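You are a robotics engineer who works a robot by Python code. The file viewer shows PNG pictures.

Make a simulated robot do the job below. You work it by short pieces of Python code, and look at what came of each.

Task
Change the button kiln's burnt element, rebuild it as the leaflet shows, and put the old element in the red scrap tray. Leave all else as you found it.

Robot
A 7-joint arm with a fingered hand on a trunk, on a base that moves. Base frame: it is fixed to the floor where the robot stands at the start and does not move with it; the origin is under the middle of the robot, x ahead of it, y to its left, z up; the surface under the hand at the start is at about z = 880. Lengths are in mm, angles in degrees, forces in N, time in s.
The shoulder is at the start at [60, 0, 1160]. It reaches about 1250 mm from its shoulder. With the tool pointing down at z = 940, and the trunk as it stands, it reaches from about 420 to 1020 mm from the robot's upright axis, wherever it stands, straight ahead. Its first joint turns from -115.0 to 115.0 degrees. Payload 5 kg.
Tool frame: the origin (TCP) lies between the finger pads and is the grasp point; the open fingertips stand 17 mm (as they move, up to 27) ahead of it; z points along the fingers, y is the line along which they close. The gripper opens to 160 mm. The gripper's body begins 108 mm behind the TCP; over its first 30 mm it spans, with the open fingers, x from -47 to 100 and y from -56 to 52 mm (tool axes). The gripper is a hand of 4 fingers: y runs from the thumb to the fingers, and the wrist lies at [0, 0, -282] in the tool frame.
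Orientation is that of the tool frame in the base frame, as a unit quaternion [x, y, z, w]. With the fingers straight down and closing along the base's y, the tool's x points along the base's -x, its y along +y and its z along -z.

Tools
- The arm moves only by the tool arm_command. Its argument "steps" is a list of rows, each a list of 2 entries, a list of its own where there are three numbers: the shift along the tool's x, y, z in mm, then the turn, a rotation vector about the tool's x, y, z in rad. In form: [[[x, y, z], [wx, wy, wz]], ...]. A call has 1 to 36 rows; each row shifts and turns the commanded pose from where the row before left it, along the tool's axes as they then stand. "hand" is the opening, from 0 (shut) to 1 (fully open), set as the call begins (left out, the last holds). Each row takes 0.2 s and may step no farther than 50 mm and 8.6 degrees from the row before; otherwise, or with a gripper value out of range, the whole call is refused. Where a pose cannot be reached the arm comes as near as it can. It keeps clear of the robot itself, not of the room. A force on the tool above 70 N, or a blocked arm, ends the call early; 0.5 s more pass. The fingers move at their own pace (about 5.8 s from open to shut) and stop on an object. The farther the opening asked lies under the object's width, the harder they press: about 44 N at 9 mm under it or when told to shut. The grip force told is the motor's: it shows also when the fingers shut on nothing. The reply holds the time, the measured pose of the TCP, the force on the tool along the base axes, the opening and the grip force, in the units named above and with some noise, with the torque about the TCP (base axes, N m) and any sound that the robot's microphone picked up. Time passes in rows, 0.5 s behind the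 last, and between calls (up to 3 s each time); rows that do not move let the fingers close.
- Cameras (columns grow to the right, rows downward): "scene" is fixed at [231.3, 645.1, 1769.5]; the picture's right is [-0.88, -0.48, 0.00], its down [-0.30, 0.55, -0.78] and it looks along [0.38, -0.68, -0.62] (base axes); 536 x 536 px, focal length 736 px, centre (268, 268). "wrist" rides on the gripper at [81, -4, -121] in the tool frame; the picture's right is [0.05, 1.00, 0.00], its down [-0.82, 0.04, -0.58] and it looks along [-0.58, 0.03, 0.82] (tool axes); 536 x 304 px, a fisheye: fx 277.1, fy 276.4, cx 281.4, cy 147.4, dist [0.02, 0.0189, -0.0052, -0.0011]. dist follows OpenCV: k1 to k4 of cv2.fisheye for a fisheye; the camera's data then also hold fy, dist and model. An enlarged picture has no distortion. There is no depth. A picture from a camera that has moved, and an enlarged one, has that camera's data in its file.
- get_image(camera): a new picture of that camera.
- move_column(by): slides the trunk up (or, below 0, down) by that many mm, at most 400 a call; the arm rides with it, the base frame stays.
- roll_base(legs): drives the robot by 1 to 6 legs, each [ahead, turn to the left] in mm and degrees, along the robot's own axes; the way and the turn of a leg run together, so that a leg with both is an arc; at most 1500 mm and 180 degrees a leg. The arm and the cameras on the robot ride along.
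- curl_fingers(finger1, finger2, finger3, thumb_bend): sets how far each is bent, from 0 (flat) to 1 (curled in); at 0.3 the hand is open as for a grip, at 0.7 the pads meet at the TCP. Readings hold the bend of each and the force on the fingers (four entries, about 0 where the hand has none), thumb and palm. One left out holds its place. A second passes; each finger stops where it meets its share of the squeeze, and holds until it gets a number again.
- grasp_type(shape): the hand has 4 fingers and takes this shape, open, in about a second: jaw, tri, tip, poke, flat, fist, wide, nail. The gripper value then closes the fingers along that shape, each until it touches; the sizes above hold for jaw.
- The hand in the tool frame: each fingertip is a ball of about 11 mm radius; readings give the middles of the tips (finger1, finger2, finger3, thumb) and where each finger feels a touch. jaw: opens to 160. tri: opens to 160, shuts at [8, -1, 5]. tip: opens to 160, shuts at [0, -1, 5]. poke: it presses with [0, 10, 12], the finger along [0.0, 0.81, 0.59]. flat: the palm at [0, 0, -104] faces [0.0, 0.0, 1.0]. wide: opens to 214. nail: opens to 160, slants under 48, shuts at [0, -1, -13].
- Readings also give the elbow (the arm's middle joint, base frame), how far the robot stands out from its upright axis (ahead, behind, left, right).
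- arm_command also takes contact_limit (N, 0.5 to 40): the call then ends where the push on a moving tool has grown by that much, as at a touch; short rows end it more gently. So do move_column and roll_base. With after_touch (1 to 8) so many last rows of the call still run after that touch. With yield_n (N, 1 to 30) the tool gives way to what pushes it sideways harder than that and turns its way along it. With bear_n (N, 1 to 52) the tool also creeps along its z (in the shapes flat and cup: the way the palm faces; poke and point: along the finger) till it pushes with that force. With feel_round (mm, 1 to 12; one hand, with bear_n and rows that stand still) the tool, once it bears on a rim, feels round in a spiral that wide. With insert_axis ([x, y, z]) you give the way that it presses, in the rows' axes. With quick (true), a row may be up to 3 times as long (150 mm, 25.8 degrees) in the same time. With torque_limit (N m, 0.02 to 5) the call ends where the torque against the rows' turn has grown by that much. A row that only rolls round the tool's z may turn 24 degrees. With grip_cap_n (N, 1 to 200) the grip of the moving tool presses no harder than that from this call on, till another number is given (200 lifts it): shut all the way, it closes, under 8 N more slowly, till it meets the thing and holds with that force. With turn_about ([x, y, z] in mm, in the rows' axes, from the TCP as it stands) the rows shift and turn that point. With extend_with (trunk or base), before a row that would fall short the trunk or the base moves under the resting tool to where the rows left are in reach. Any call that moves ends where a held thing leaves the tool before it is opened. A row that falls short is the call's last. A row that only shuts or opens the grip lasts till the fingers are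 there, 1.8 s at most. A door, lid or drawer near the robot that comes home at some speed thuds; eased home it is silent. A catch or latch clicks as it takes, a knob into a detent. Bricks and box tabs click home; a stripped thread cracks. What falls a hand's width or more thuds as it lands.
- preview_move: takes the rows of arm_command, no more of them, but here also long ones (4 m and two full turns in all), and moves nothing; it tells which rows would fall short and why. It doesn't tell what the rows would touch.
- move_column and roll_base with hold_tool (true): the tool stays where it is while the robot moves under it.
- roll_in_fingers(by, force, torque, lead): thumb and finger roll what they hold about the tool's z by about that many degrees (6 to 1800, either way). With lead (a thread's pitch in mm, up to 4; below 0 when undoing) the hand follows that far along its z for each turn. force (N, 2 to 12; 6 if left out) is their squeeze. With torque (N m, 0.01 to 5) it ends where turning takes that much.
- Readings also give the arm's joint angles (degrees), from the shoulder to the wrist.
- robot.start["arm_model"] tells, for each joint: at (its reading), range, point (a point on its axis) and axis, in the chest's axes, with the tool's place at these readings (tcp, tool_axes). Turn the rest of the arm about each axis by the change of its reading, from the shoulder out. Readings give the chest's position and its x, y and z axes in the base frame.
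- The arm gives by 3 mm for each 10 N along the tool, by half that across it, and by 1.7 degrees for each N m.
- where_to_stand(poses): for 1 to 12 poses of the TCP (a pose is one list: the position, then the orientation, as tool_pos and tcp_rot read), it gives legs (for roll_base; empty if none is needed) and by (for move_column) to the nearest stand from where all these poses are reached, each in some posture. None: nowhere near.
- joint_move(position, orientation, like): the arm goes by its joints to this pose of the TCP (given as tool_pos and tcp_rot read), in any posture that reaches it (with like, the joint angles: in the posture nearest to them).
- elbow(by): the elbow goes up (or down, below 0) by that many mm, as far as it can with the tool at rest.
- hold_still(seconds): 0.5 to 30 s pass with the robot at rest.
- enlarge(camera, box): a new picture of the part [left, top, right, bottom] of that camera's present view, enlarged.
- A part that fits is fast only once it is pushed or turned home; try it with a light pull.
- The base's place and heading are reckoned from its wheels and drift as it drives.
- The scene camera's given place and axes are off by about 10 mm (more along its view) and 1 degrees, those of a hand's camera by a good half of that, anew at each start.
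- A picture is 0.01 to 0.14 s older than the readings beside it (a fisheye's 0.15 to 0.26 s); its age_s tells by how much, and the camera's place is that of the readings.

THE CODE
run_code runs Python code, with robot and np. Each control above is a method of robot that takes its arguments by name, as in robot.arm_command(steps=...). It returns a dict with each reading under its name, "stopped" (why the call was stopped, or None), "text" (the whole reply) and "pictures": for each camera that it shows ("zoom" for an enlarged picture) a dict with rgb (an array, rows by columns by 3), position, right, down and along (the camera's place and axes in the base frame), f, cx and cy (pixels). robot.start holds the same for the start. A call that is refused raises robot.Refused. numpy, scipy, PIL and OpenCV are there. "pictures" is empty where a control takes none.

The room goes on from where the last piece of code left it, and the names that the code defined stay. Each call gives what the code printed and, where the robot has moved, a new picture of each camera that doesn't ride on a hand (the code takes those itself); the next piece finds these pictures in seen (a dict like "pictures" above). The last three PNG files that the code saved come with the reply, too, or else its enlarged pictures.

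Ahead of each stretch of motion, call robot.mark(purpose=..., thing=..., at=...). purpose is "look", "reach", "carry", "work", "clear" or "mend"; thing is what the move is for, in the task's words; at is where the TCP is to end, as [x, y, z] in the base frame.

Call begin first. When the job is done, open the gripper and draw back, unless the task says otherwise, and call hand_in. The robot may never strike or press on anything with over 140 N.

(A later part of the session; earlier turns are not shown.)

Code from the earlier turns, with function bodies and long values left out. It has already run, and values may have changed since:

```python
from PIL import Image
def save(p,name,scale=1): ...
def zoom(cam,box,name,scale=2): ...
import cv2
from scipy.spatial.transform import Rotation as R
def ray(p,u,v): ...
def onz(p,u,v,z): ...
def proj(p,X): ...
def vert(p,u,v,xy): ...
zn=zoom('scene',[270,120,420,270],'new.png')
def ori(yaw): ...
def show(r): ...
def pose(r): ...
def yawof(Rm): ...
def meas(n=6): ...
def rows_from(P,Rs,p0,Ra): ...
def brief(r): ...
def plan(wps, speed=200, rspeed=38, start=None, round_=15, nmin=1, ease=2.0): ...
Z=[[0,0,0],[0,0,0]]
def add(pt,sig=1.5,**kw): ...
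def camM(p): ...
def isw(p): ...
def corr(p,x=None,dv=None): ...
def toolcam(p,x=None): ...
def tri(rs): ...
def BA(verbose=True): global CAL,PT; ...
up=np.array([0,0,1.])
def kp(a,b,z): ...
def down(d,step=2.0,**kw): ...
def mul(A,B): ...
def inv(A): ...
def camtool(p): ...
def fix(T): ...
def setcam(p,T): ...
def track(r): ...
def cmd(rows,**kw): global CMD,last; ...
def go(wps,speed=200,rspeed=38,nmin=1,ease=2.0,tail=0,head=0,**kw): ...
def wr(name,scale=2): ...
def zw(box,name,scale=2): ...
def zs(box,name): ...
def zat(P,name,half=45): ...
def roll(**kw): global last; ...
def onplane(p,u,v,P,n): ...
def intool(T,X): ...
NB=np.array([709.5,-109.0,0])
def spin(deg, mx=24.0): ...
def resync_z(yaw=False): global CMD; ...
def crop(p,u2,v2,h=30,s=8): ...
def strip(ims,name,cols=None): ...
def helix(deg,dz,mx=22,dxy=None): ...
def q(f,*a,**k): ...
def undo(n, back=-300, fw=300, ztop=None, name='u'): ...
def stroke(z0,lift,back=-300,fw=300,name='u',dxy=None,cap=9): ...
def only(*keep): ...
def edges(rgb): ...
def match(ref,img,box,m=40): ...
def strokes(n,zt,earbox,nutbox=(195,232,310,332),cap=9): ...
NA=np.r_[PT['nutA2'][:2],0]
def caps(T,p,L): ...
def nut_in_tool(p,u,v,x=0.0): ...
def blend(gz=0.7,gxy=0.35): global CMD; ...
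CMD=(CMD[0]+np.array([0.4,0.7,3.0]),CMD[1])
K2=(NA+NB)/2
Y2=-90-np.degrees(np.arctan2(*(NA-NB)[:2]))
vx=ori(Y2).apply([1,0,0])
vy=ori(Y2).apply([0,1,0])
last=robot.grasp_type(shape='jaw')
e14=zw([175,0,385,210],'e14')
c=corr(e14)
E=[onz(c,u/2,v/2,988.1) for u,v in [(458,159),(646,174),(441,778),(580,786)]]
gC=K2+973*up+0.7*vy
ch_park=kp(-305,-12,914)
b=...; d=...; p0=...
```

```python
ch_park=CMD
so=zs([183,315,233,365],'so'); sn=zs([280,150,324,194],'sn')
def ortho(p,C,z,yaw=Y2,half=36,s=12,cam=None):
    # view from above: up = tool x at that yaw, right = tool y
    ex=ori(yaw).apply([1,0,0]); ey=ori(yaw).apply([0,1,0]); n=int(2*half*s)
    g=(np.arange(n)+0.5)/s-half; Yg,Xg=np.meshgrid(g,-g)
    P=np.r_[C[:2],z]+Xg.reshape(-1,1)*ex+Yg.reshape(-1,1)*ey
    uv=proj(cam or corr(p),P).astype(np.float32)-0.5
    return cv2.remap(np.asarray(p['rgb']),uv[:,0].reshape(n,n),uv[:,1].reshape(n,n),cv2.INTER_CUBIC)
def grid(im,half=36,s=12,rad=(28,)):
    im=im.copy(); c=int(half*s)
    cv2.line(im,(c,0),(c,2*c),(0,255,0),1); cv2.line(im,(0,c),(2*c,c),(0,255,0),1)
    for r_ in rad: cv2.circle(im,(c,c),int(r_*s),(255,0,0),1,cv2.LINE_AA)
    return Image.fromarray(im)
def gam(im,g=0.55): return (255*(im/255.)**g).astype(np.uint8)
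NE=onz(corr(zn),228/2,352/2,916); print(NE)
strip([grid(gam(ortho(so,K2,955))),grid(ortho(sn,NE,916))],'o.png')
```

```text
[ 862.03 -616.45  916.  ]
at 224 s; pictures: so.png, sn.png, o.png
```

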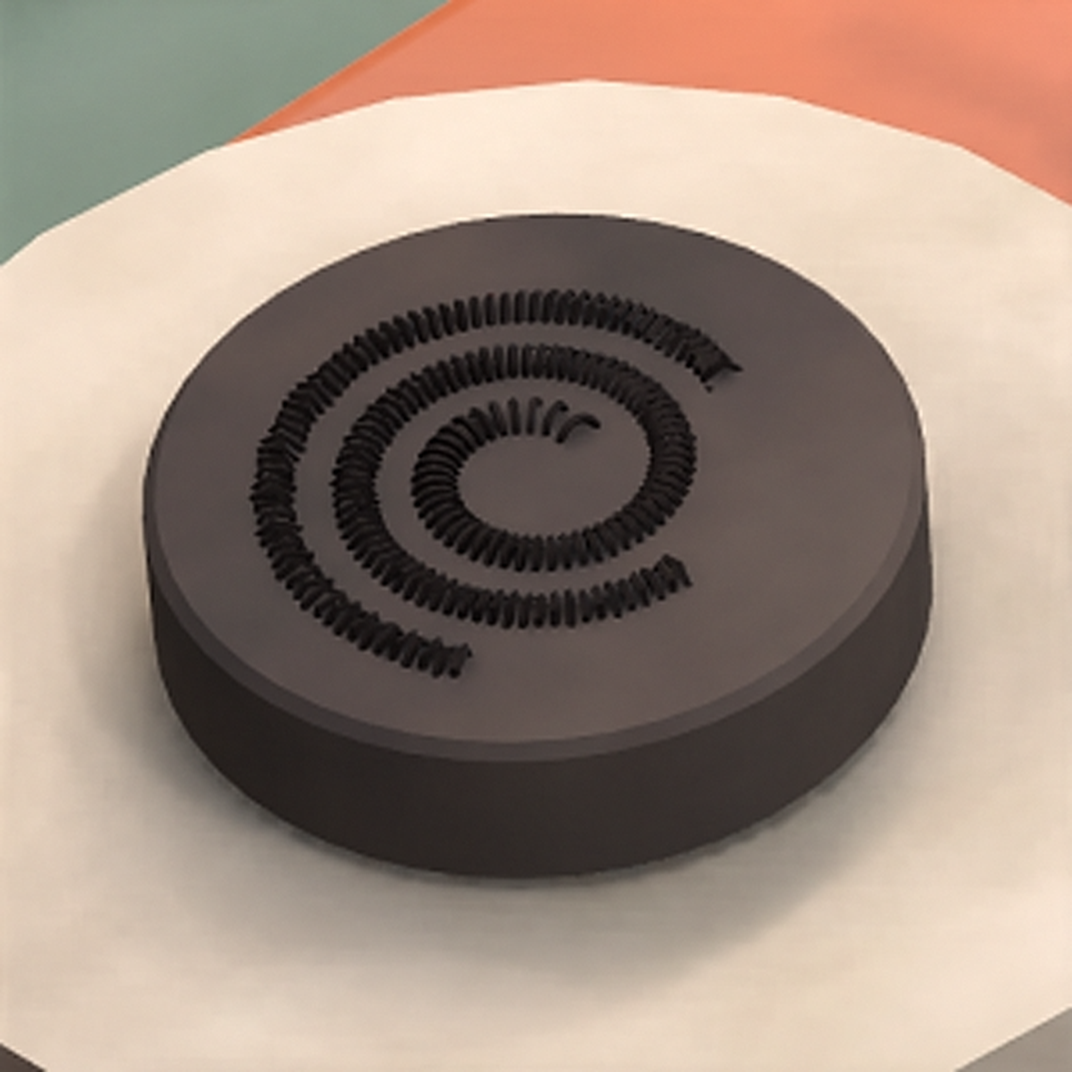

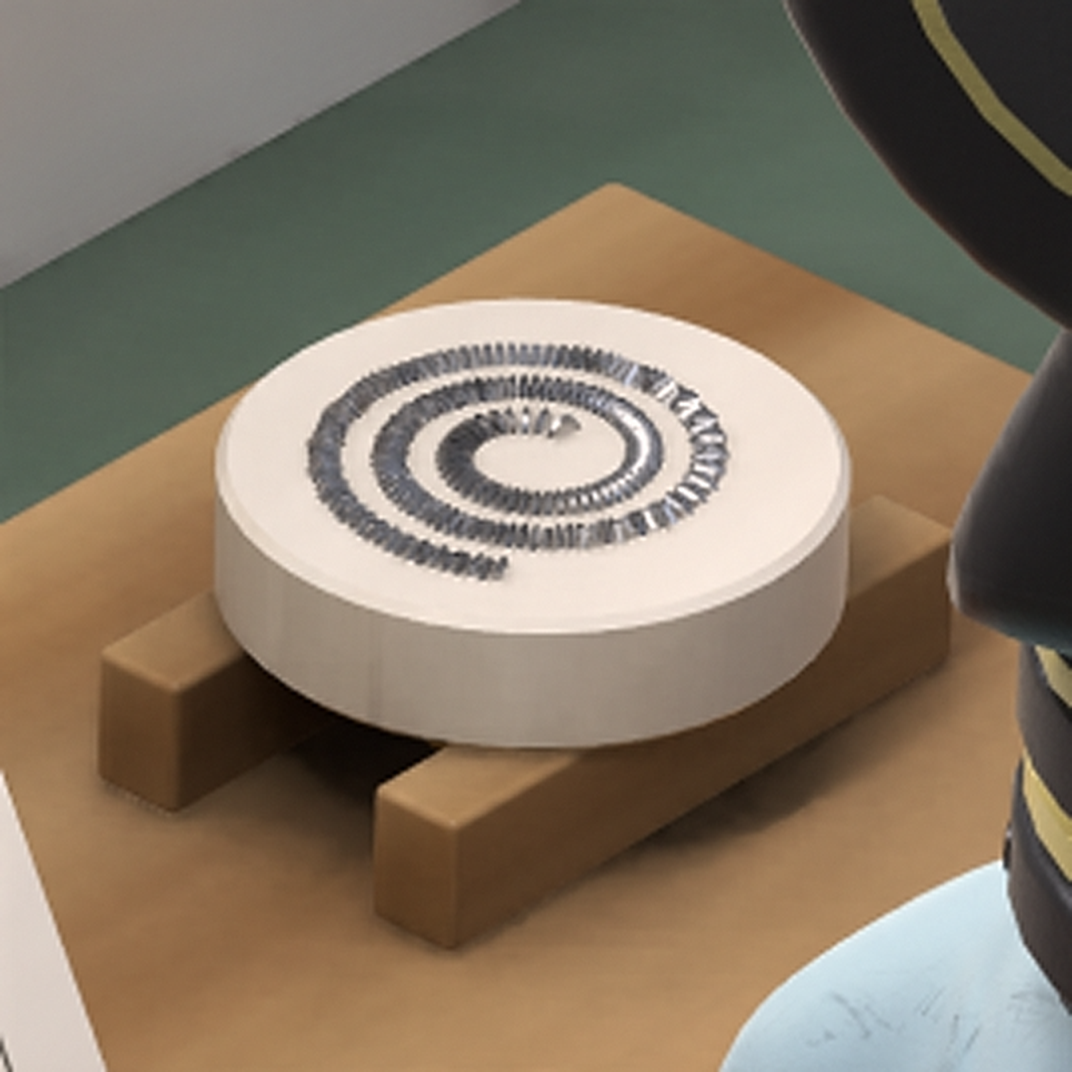

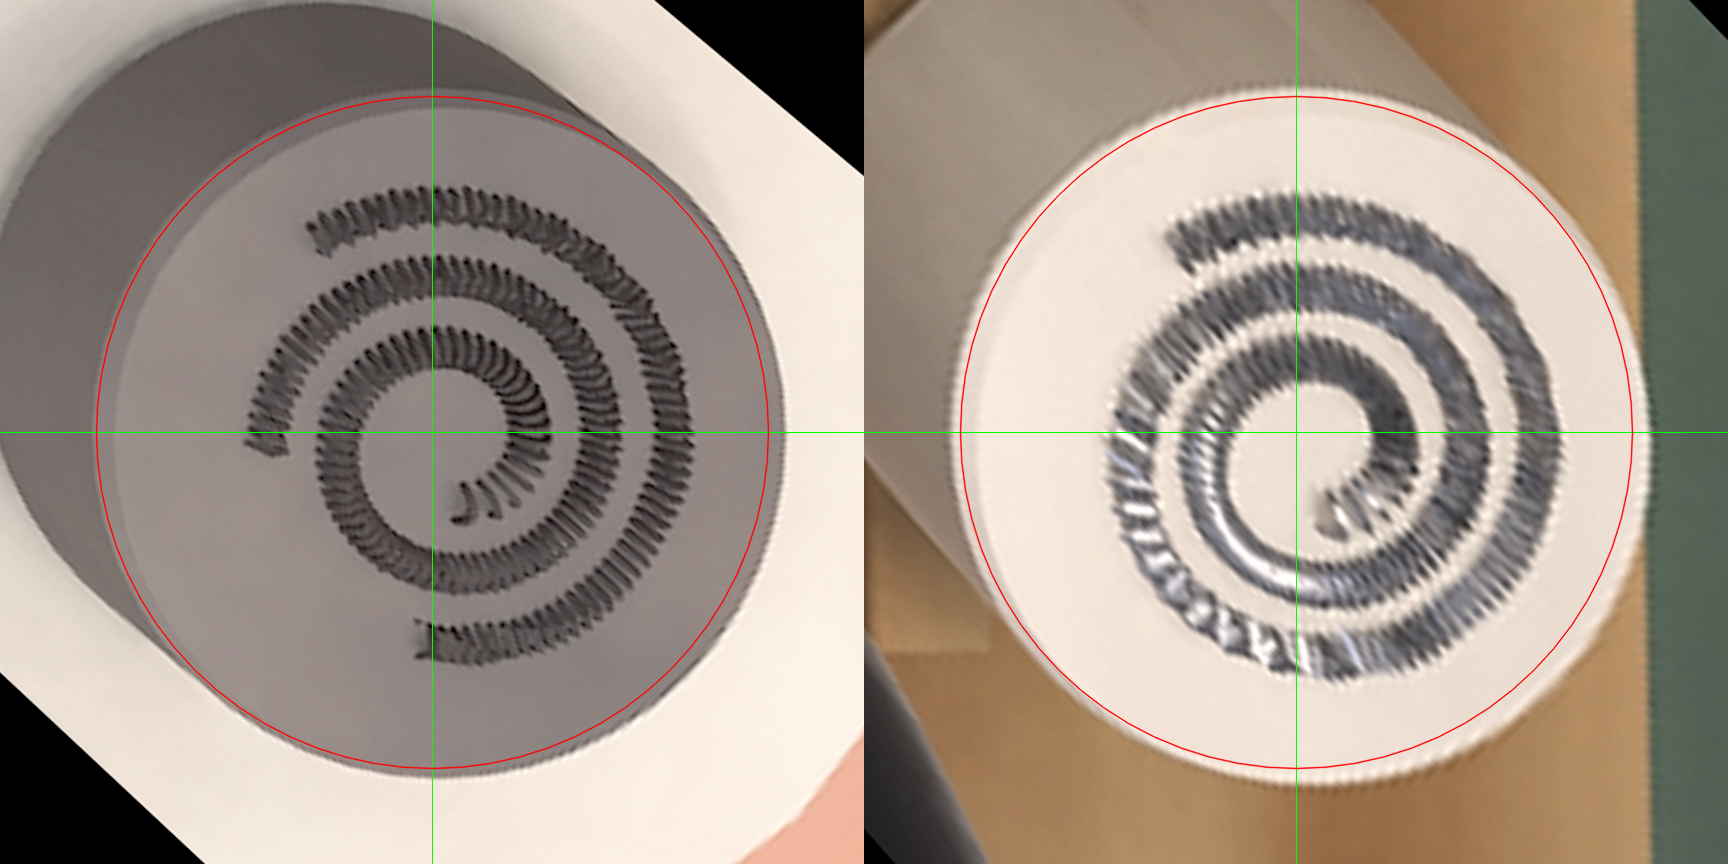

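```python
robot.mark(purpose='clear',thing='kiln chamber',at=(CMD[0]+45*up).tolist())
q(cmd,[Z],hand=0.74)
zw([130,0,430,300],'e19')
gE=K2+958*up+1.0*vy
robot.mark(purpose='reach',thing='burnt element',at=gE.tolist())
p0=CMD[0]; b=np.r_[p0[:2],0]; d=np.r_[gE[:2],0]-b
go([(b+965*up,Y2,120),(b+0.4*d+1045*up,Y2),(b+0.85*d+1045*up,Y2),(gE+55*up,Y2,150)],speed=200); blend()
e20=zw([205,25,355,175],'e20'); zs([280,220,380,320],'s16')
strip([grid(gam(ortho(e20,K2,955)),rad=(28,29))],'o.png'); only('e20','s16')
```

```text
t 225.5 z 913.4 yaw -106 e [ 0.35 -0.73 -0.04] F [-0.02, -0.06, -0.41] Tz -0.02 w 118.9 gf 0.0 stop None []
t 228.7 pos [ 731.9  -34.4 1012.1] ypr [-105.37   -0.16    0.02] F [0.1, -0.7, 0.3] T [-0.03, -0.01, 0.0] w 119.2 gf 0.0 stop None
    finger forces: [0.1, 0.1, 0.0, 0.0, 0.1, 0.0]
    fingertips: [[29.4, 70.2, 6.8], [-0.1, 70.5, 5.6], [-30.1, 69.0, 6.5], [0.5, -71.3, 4.0]]
    joints allow a turn about the tool's z of: [210.0, -250.0]
   CMD [ 731.94  -33.01 1013.  ] [-105.73    0.      0.  ] meas-cmd [-0.04 -1.39 -0.9  -0.16  0.02  0.36]
   blend e [-1.03 -1.44 -1.56] cam-meas [-1.99 -0.1  -1.32]
at 229 s; pictures: scene, e20.png, s16.png, o.png
```

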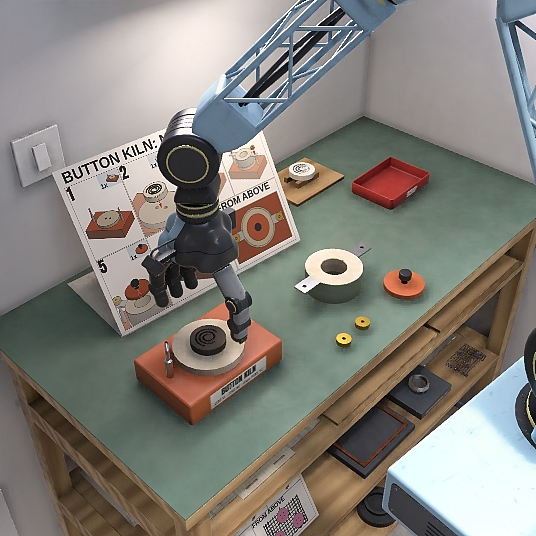

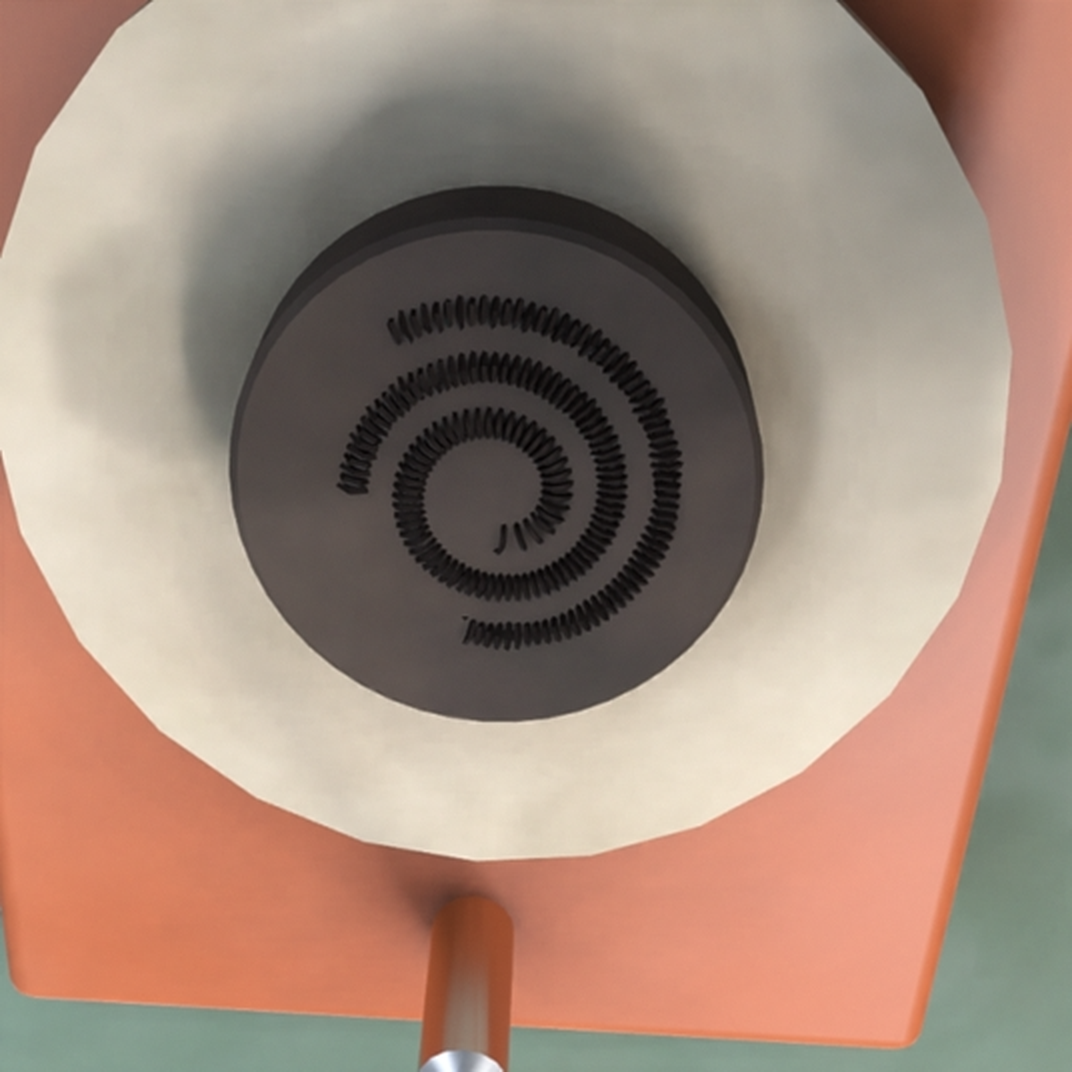

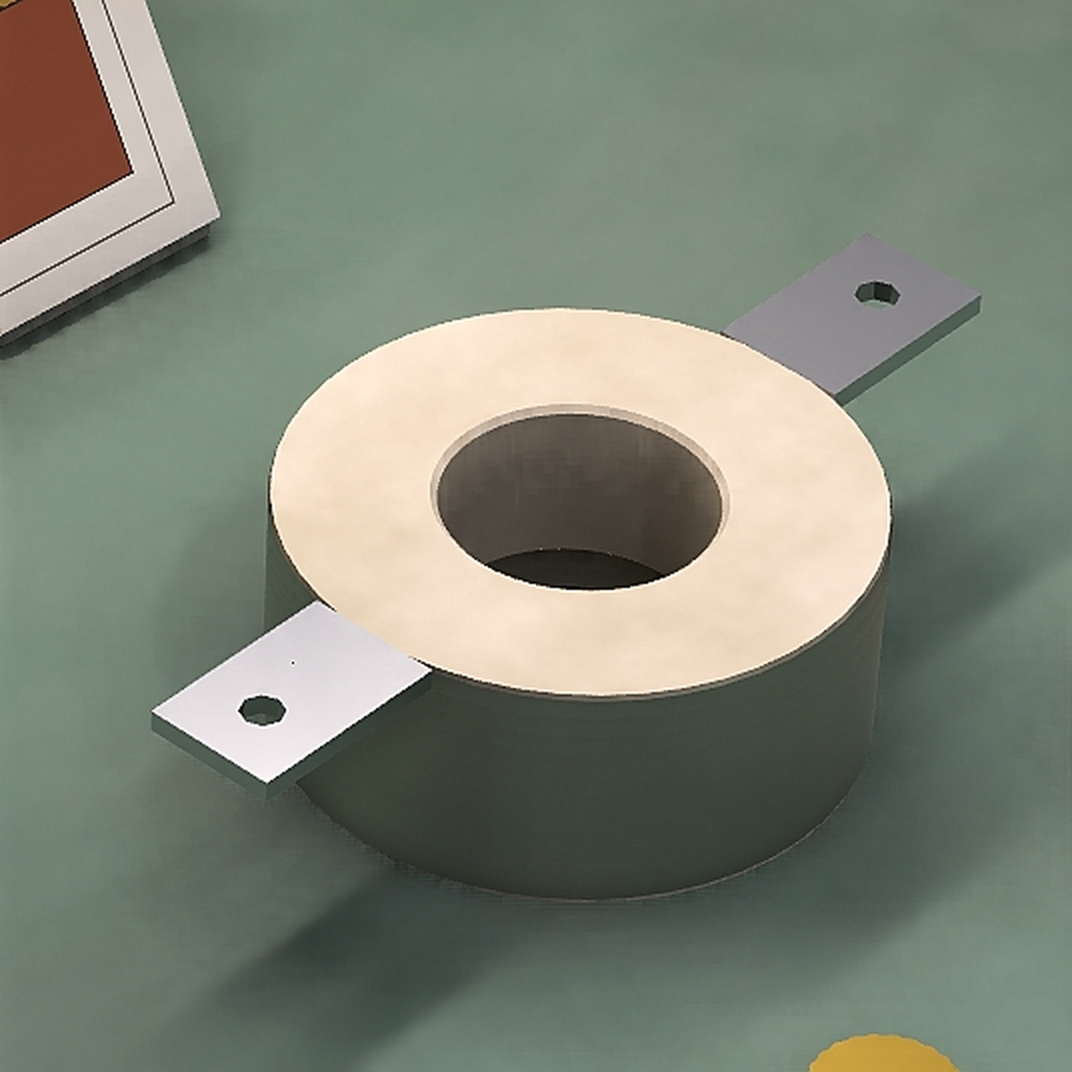

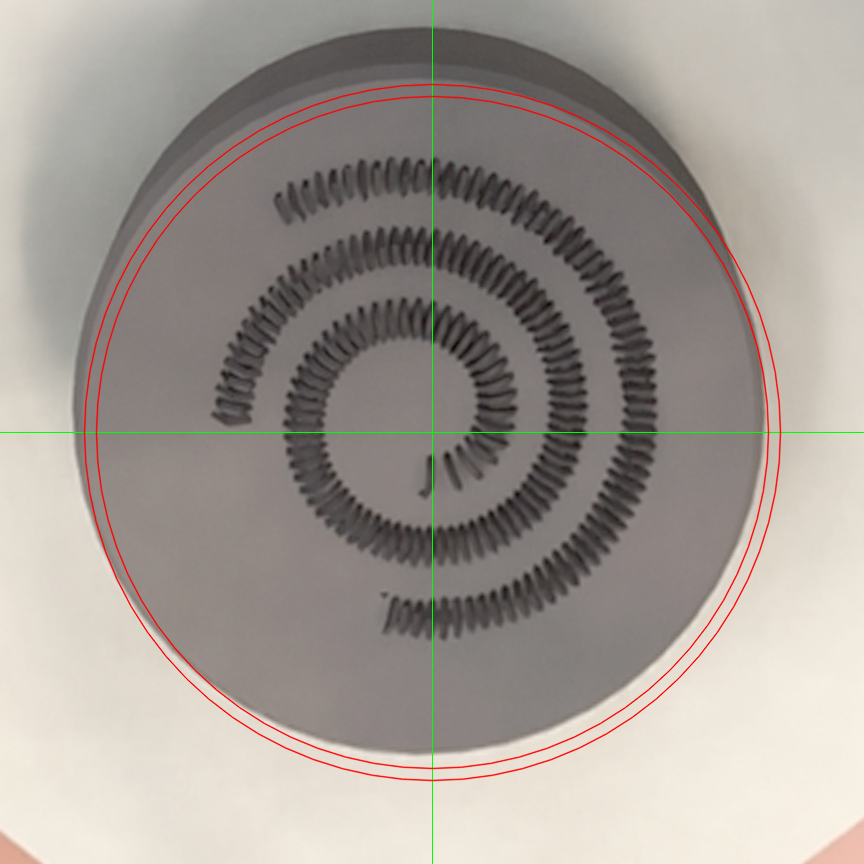

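```python
CMD=(CMD[0],R.from_rotvec(np.radians([-0.15,0.04,0.33]))*CMD[1])
gE=K2+958*up+1.3*vx+0.6*vy
go([(gE+6*up,Y2)],speed=50,hand=0.43); blend(0.7,0)
down(10,1.25,contact_limit=2)
e21=zw([205,55,355,205],'e21'); zs([163,295,253,385],'s17')
def tortho(p,zt,C=(0,0),half=36,s=12):
    n=int(2*half*s); g=(np.arange(n)+0.5)/s-half; Yg,Xg=np.meshgrid(g,-g)
    P=np.stack([Xg.ravel()+C[0],Yg.ravel()+C[1],np.full(n*n,zt)],1)
    uv=proj(toolcam(p),P).astype(np.float32)-0.5
    return cv2.remap(np.asarray(p['rgb']),uv[:,0].reshape(n,n),uv[:,1].reshape(n,n),cv2.INTER_CUBIC)
strip([grid(gam(tortho(e21,CMD[0][2]-955.5)),rad=(28,29))],'o.png')
```

```text
t 230.6 pos [732.7 -31.7 962.5] ypr [-105.85   -0.11   -0.23] F [-0.2, 0.1, -0.2] T [-0.03, -0.01, 0.0] w 69.7 gf 0.0 stop None
    finger forces: [0.0, 0.0, 0.0, 0.0, 0.0, 0.0]
    fingertips: [[30.5, 43.6, 5.7], [-0.2, 45.1, 5.3], [-30.2, 45.3, 6.0], [-0.7, -47.9, 4.7]]
    joints allow a turn about the tool's z of: [210.0, -250.0]
   CMD [731.9  -31.65 964.  ] [-105.73    0.      0.  ] meas-cmd [ 0.8  -0.05 -1.5  -0.05  0.25 -0.12]
   blend e [ 0.33 -0.51 -1.32] cam-meas [-0.94 -0.93  0.37]
t 232.5 pos [732.9 -31.5 957.6] ypr [-105.85   -0.02   -0.16] F [-0.2, -0.5, 1.9] T [-0.02, -0.04, 0.01] w 69.0 gf 0.1 stop stopped in row 7: the force on the tool changed by as much as was asked; the commanded pose now lies on the row's line, as far along as the tool got
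    finger forces: [1.0, 0.0, 0.1, 0.1, 0.0, 0.0]
    fingertips: [[29.7, 45.6, 6.7], [-0.1, 43.6, 6.1], [-30.2, 45.3, 6.0], [-0.7, -47.9, 4.7]]
    touch: [[29.4, 45.5, 19.3], -, -, -]
    joints allow a turn about the tool's z of: [210.0, -250.0]
    stopped in row 7: the force on the tool changed by as much as was asked; the commanded pose now lies on the row's line, as far along as the tool got
   cam-cmd [0.87 0.3  0.81]
   CMD [731.9  -31.65 958.41] [-105.73    0.      0.  ] meas-cmd [ 1.    0.15 -0.81  0.02  0.16 -0.12]
at 232 s; pictures: scene, e21.png, s17.png, o.png
```

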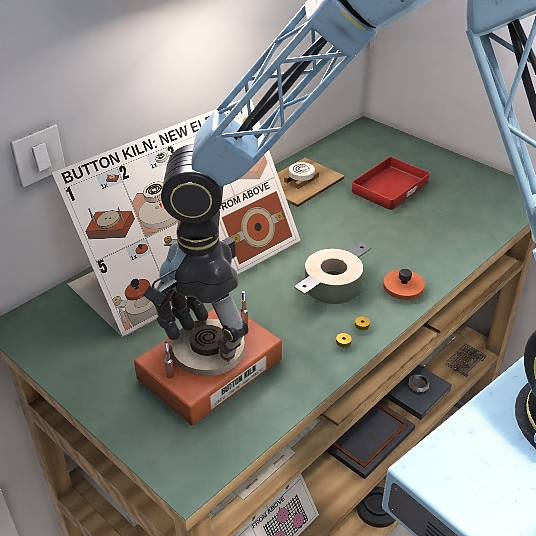

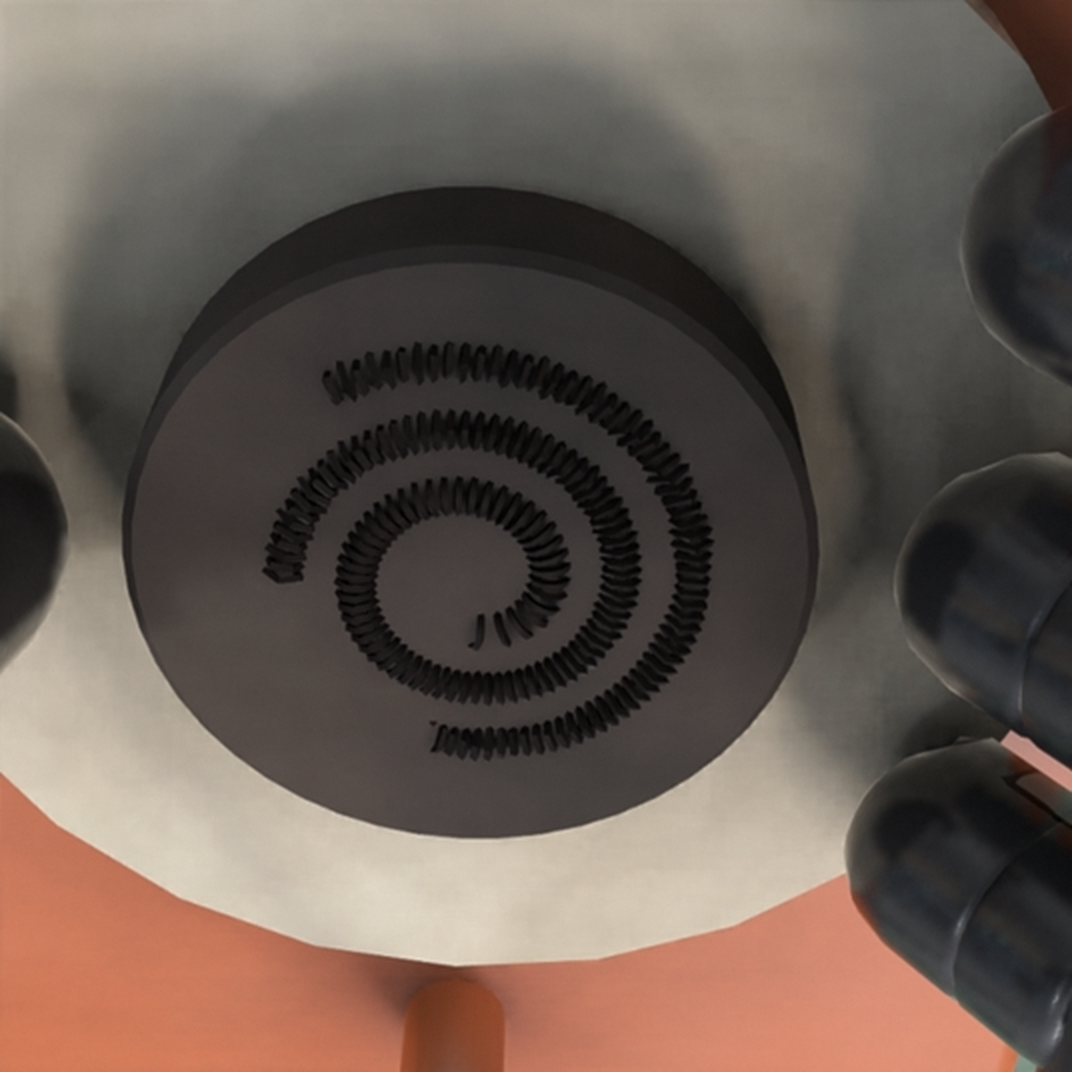

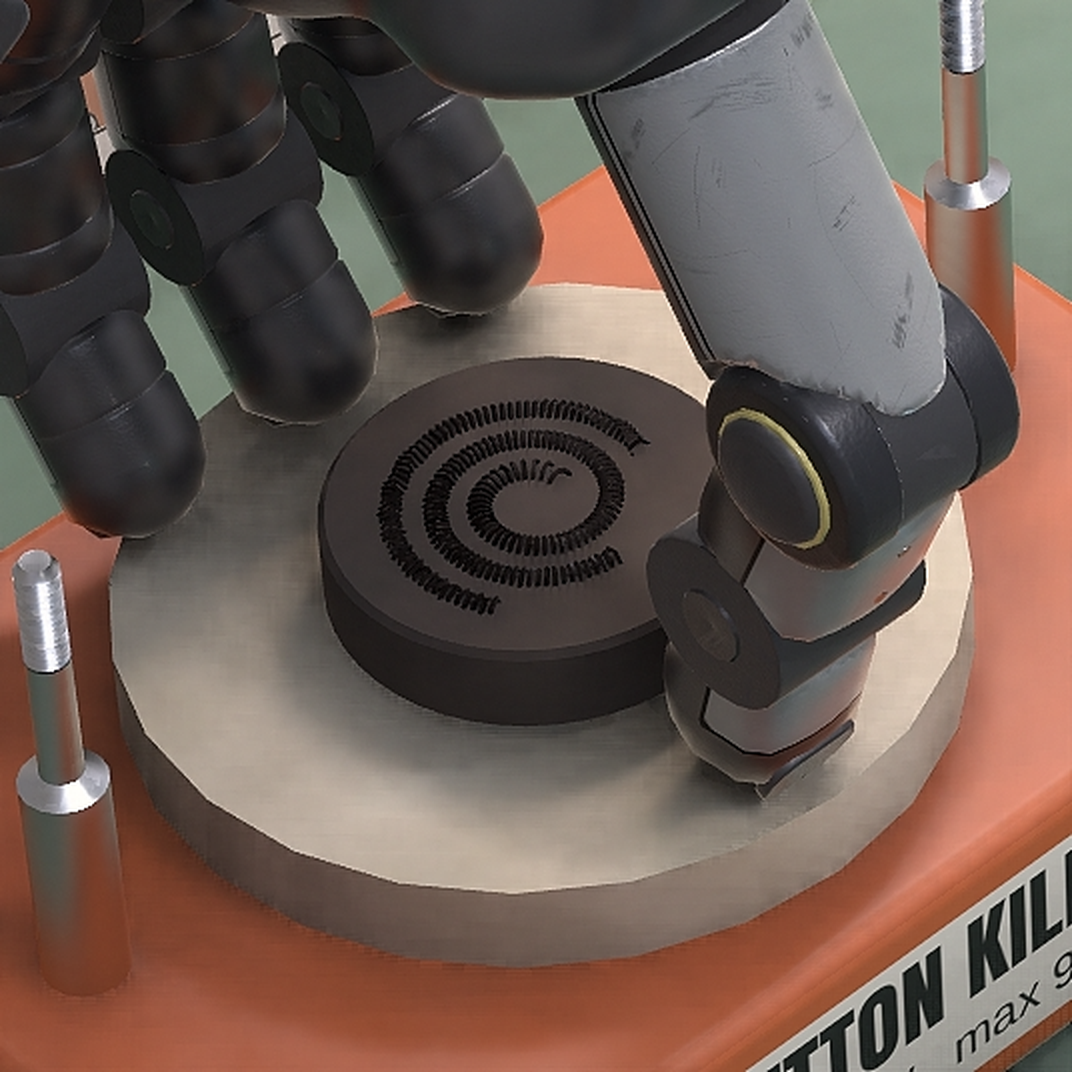

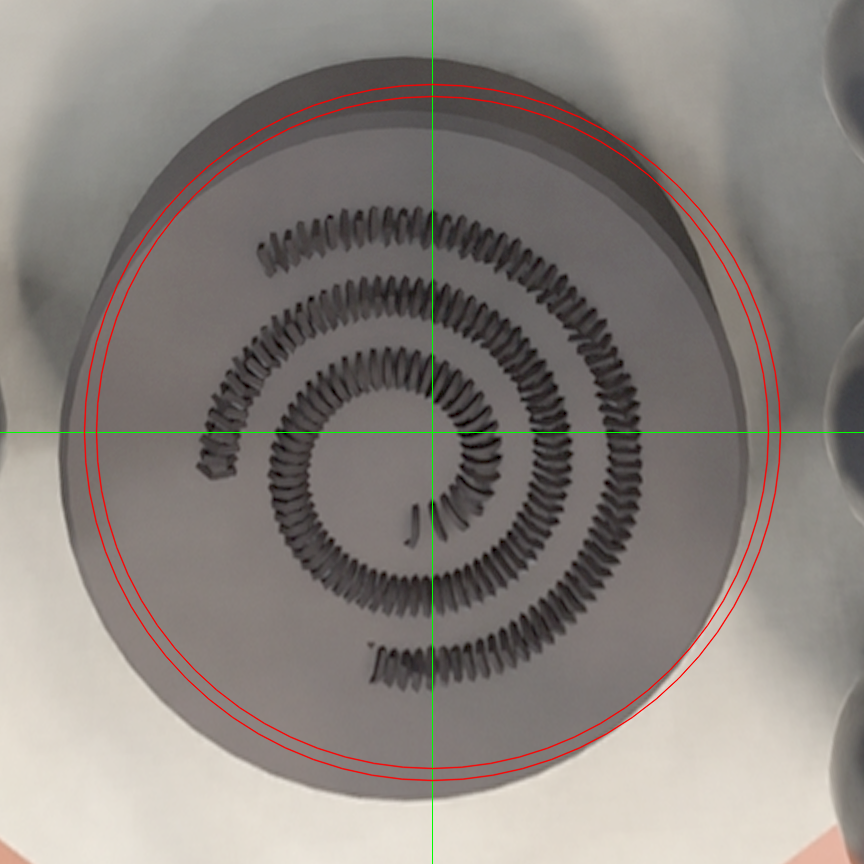

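```python
cmd([[[-1.3,-0.8,0],[0,0,0]]]+[Z]*6,hand=0.1,grip_cap_n=26)
e22=zw([205,55,355,205],'e22'); zs([163,295,253,385],'s18')
```

```text
t 234.1 pos [729.9 -31.3 958. ] ypr [-105.85   -0.18   -0.14] F [-7.2, 3.0, 0.6] T [-0.07, -0.1, 0.02] w 42.4 gf 26.2 stop None
    mean force: [-2.72, 0.78, 1.03]
    finger forces: [3.8, 12.2, 3.8, 0.0, 25.1, 0.0]
    fingertips: [[30.3, 21.7, 5.7], [-0.1, 38.6, 6.2], [-29.6, 22.2, 3.4], [0.5, -35.5, 4.7]]
    touch: [[23.1, 17.7, 4.5], [0.7, 31.0, 8.6], [-23.1, 18.3, 5.6], [-0.1, -26.2, 5.2]]
    joints allow a turn about the tool's z of: [210.0, -250.0]
   CMD [730.78 -32.69 958.41] [-105.73    0.      0.  ] meas-cmd [-0.88  1.39 -0.41 -0.14  0.18 -0.12]
at 234 s; pictures: scene, e22.png, s18.png
```

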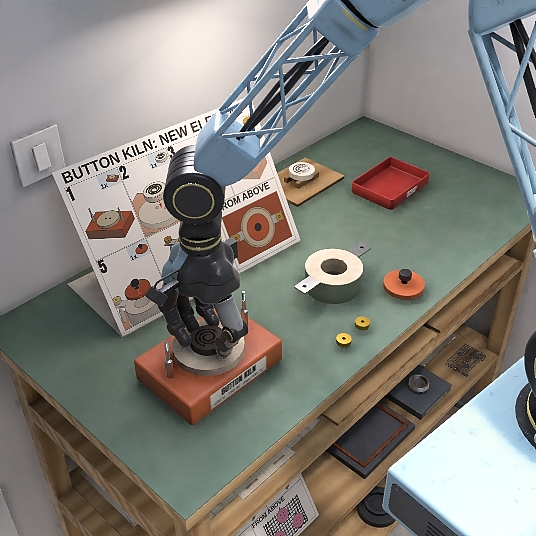

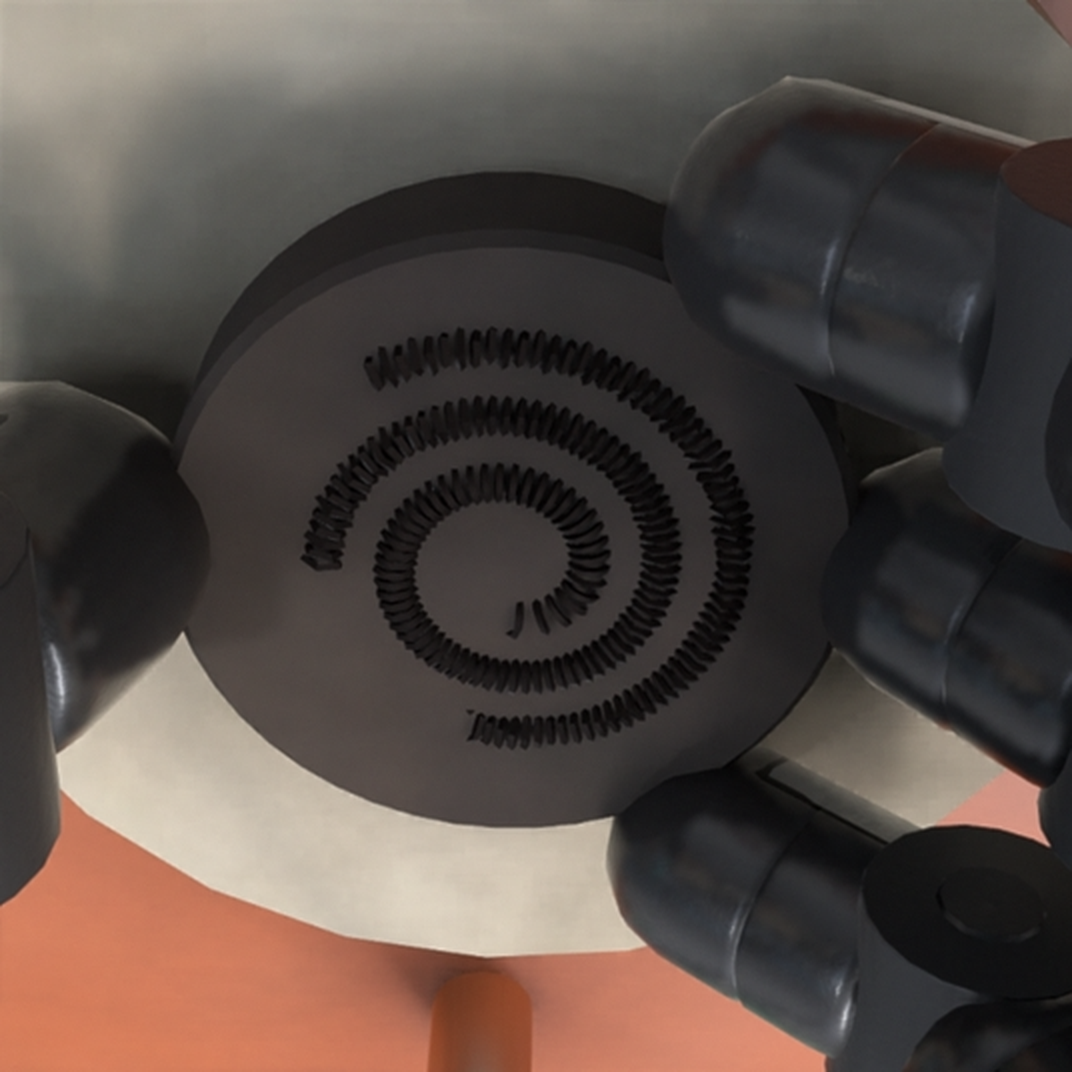

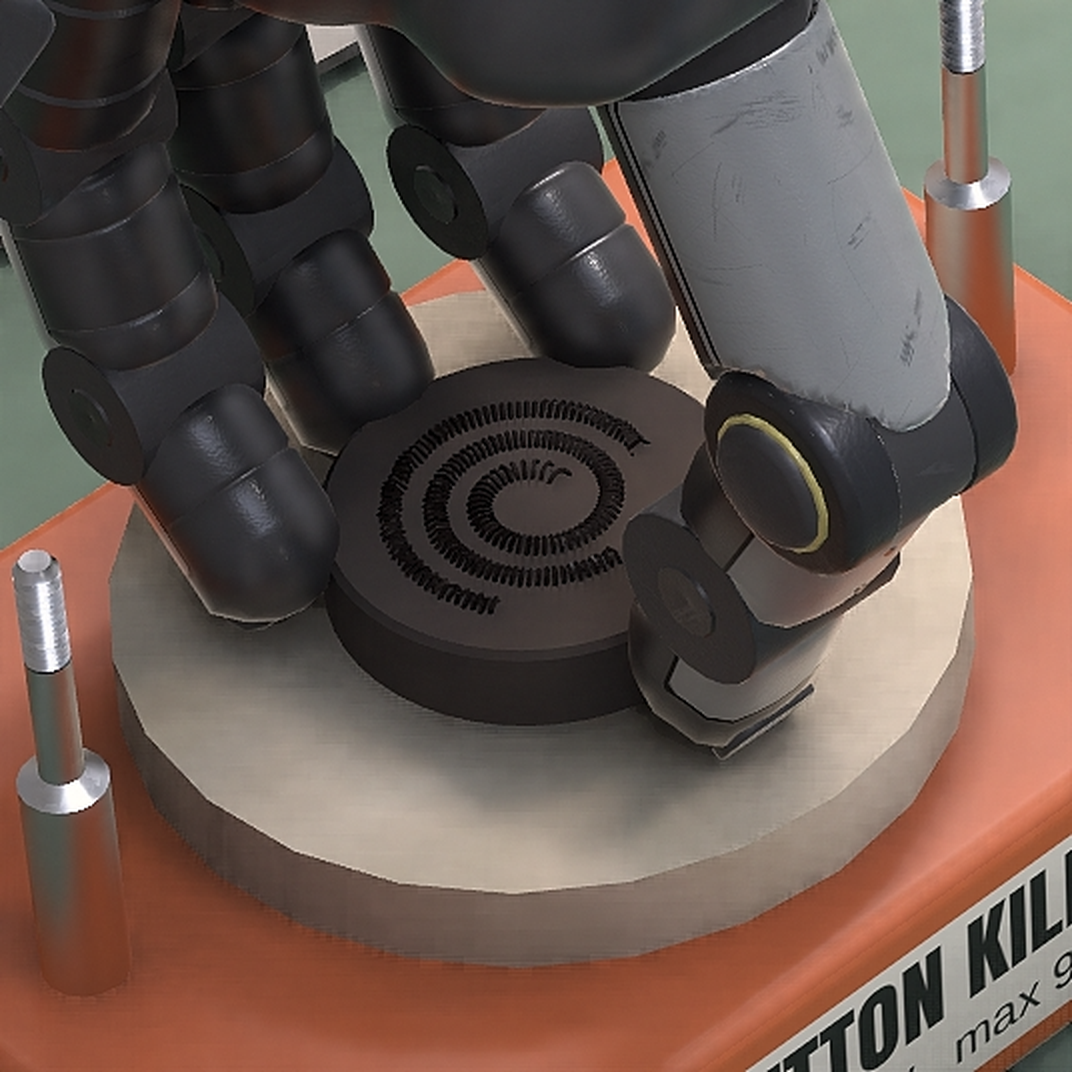

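```python
cmd([Z]*3,hand=0.0,grip_cap_n=26)
e22=zw([205,55,355,205],'e22')
```

```text
t 234.9 pos [729.9 -31.3 958. ] ypr [-105.85   -0.18   -0.14] F [-7.0, 1.2, 0.4] T [-0.01, -0.15, -0.03] w 42.4 gf 26.1 stop None
    mean force: [-7.2, 1.78, 0.04]
    finger forces: [4.0, 12.5, 3.9, 0.0, 25.5, 0.1]
    fingertips: [[29.9, 20.8, 4.5], [0.4, 37.1, 5.4], [-29.6, 22.2, 3.4], [0.5, -35.5, 4.7]]
    touch: [[23.0, 17.7, 5.1], [-0.6, 30.7, 9.0], [-22.7, 17.9, 5.3], [-0.4, -26.8, 4.4]]
    joints allow a turn about the tool's z of: [210.0, -250.0]
   CMD [730.78 -32.69 958.41] [-105.73    0.      0.  ] meas-cmd [-0.88  1.39 -0.41 -0.14  0.18 -0.12]
at 235 s; pictures: scene, e22.png
```

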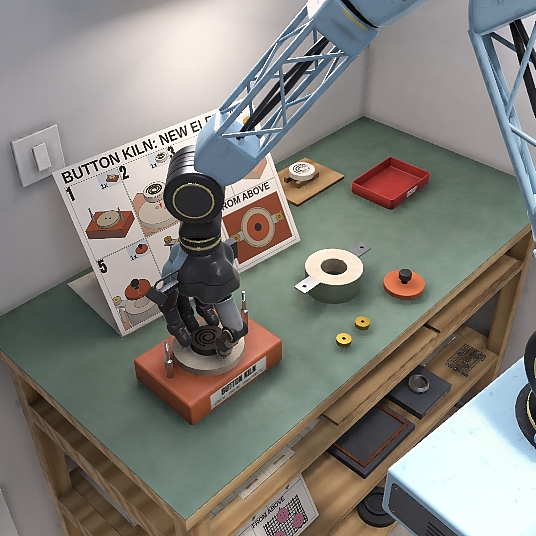

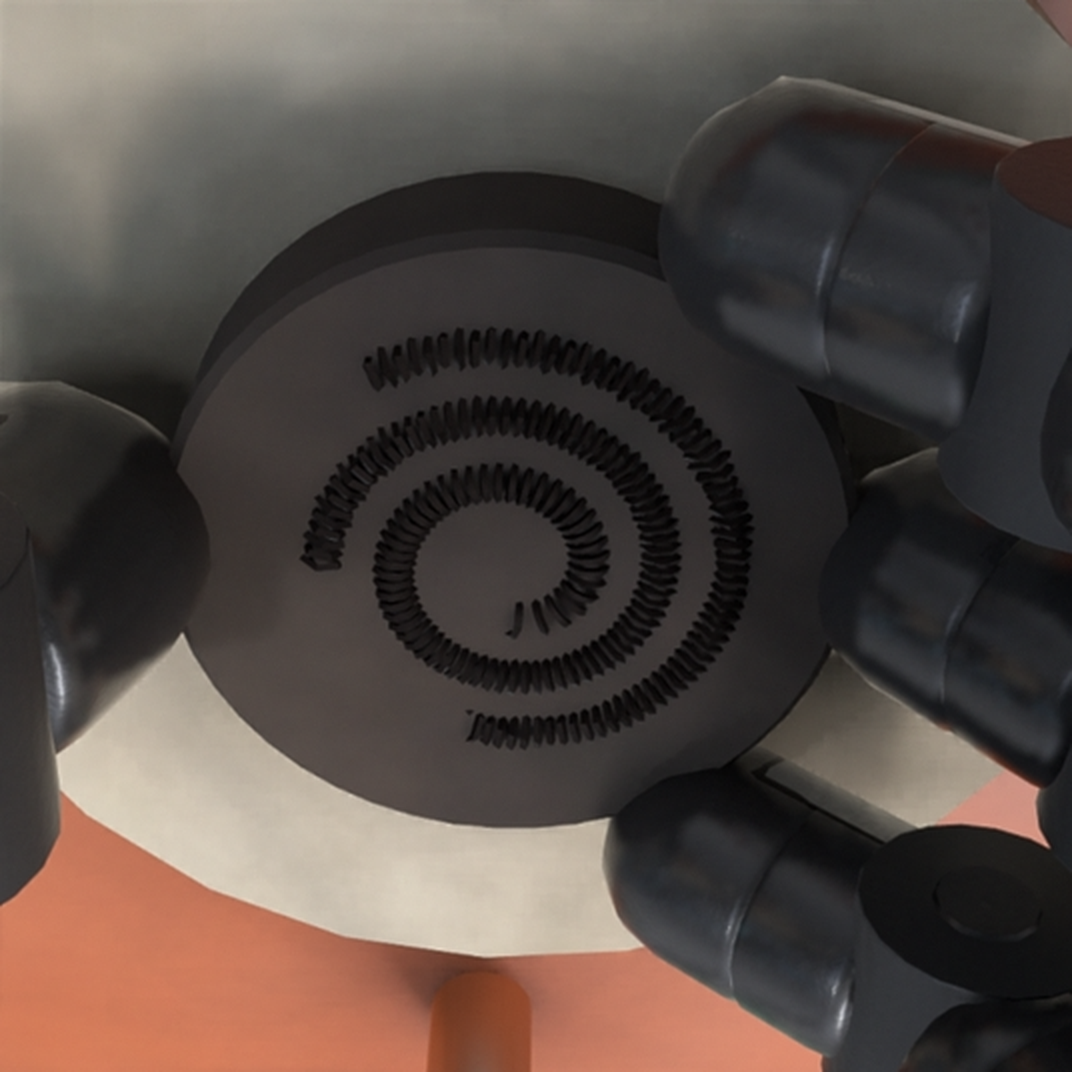

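```python
robot.mark(purpose='work',thing='burnt element',at=(CMD[0]+20*up).tolist())
cmd([[[0,-1.2,0],[0,0,0]],[[0,-1.0,-0.3],[0,0,0]]]+[[[0,0,-1.0],[0,0,0]]]*5,contact_limit=18)
e23=zw([205,55,355,205],'e23'); zs([163,295,253,385],'s19')
```

```text
t 236.5 pos [730.7 -32.2 962.2] ypr [-105.85   -0.11   -0.23] F [-0.4, -0.9, 0.2] T [-0.03, -0.01, 0.0] w 42.5 gf 25.7 stop None
    finger forces: [5.3, 13.1, 4.9, 0.0, 22.9, 0.0]
    fingertips: [[30.1, 21.7, 4.9], [-0.5, 39.6, 5.7], [-30.2, 22.9, 3.8], [0.0, -33.9, 3.5]]
    touch: [[22.6, 19.4, 5.7], [0.2, 30.9, 6.9], [-23.2, 19.4, 5.1], [-0.7, -25.4, 4.0]]
    joints allow a turn about the tool's z of: [210.0, -250.0]
    heard: pop
   CMD [728.66 -32.09 963.71] [-105.73    0.      0.  ] meas-cmd [ 2.04 -0.11 -1.51 -0.05  0.25 -0.12]
at 237 s; pictures: scene, e23.png, s19.png
```

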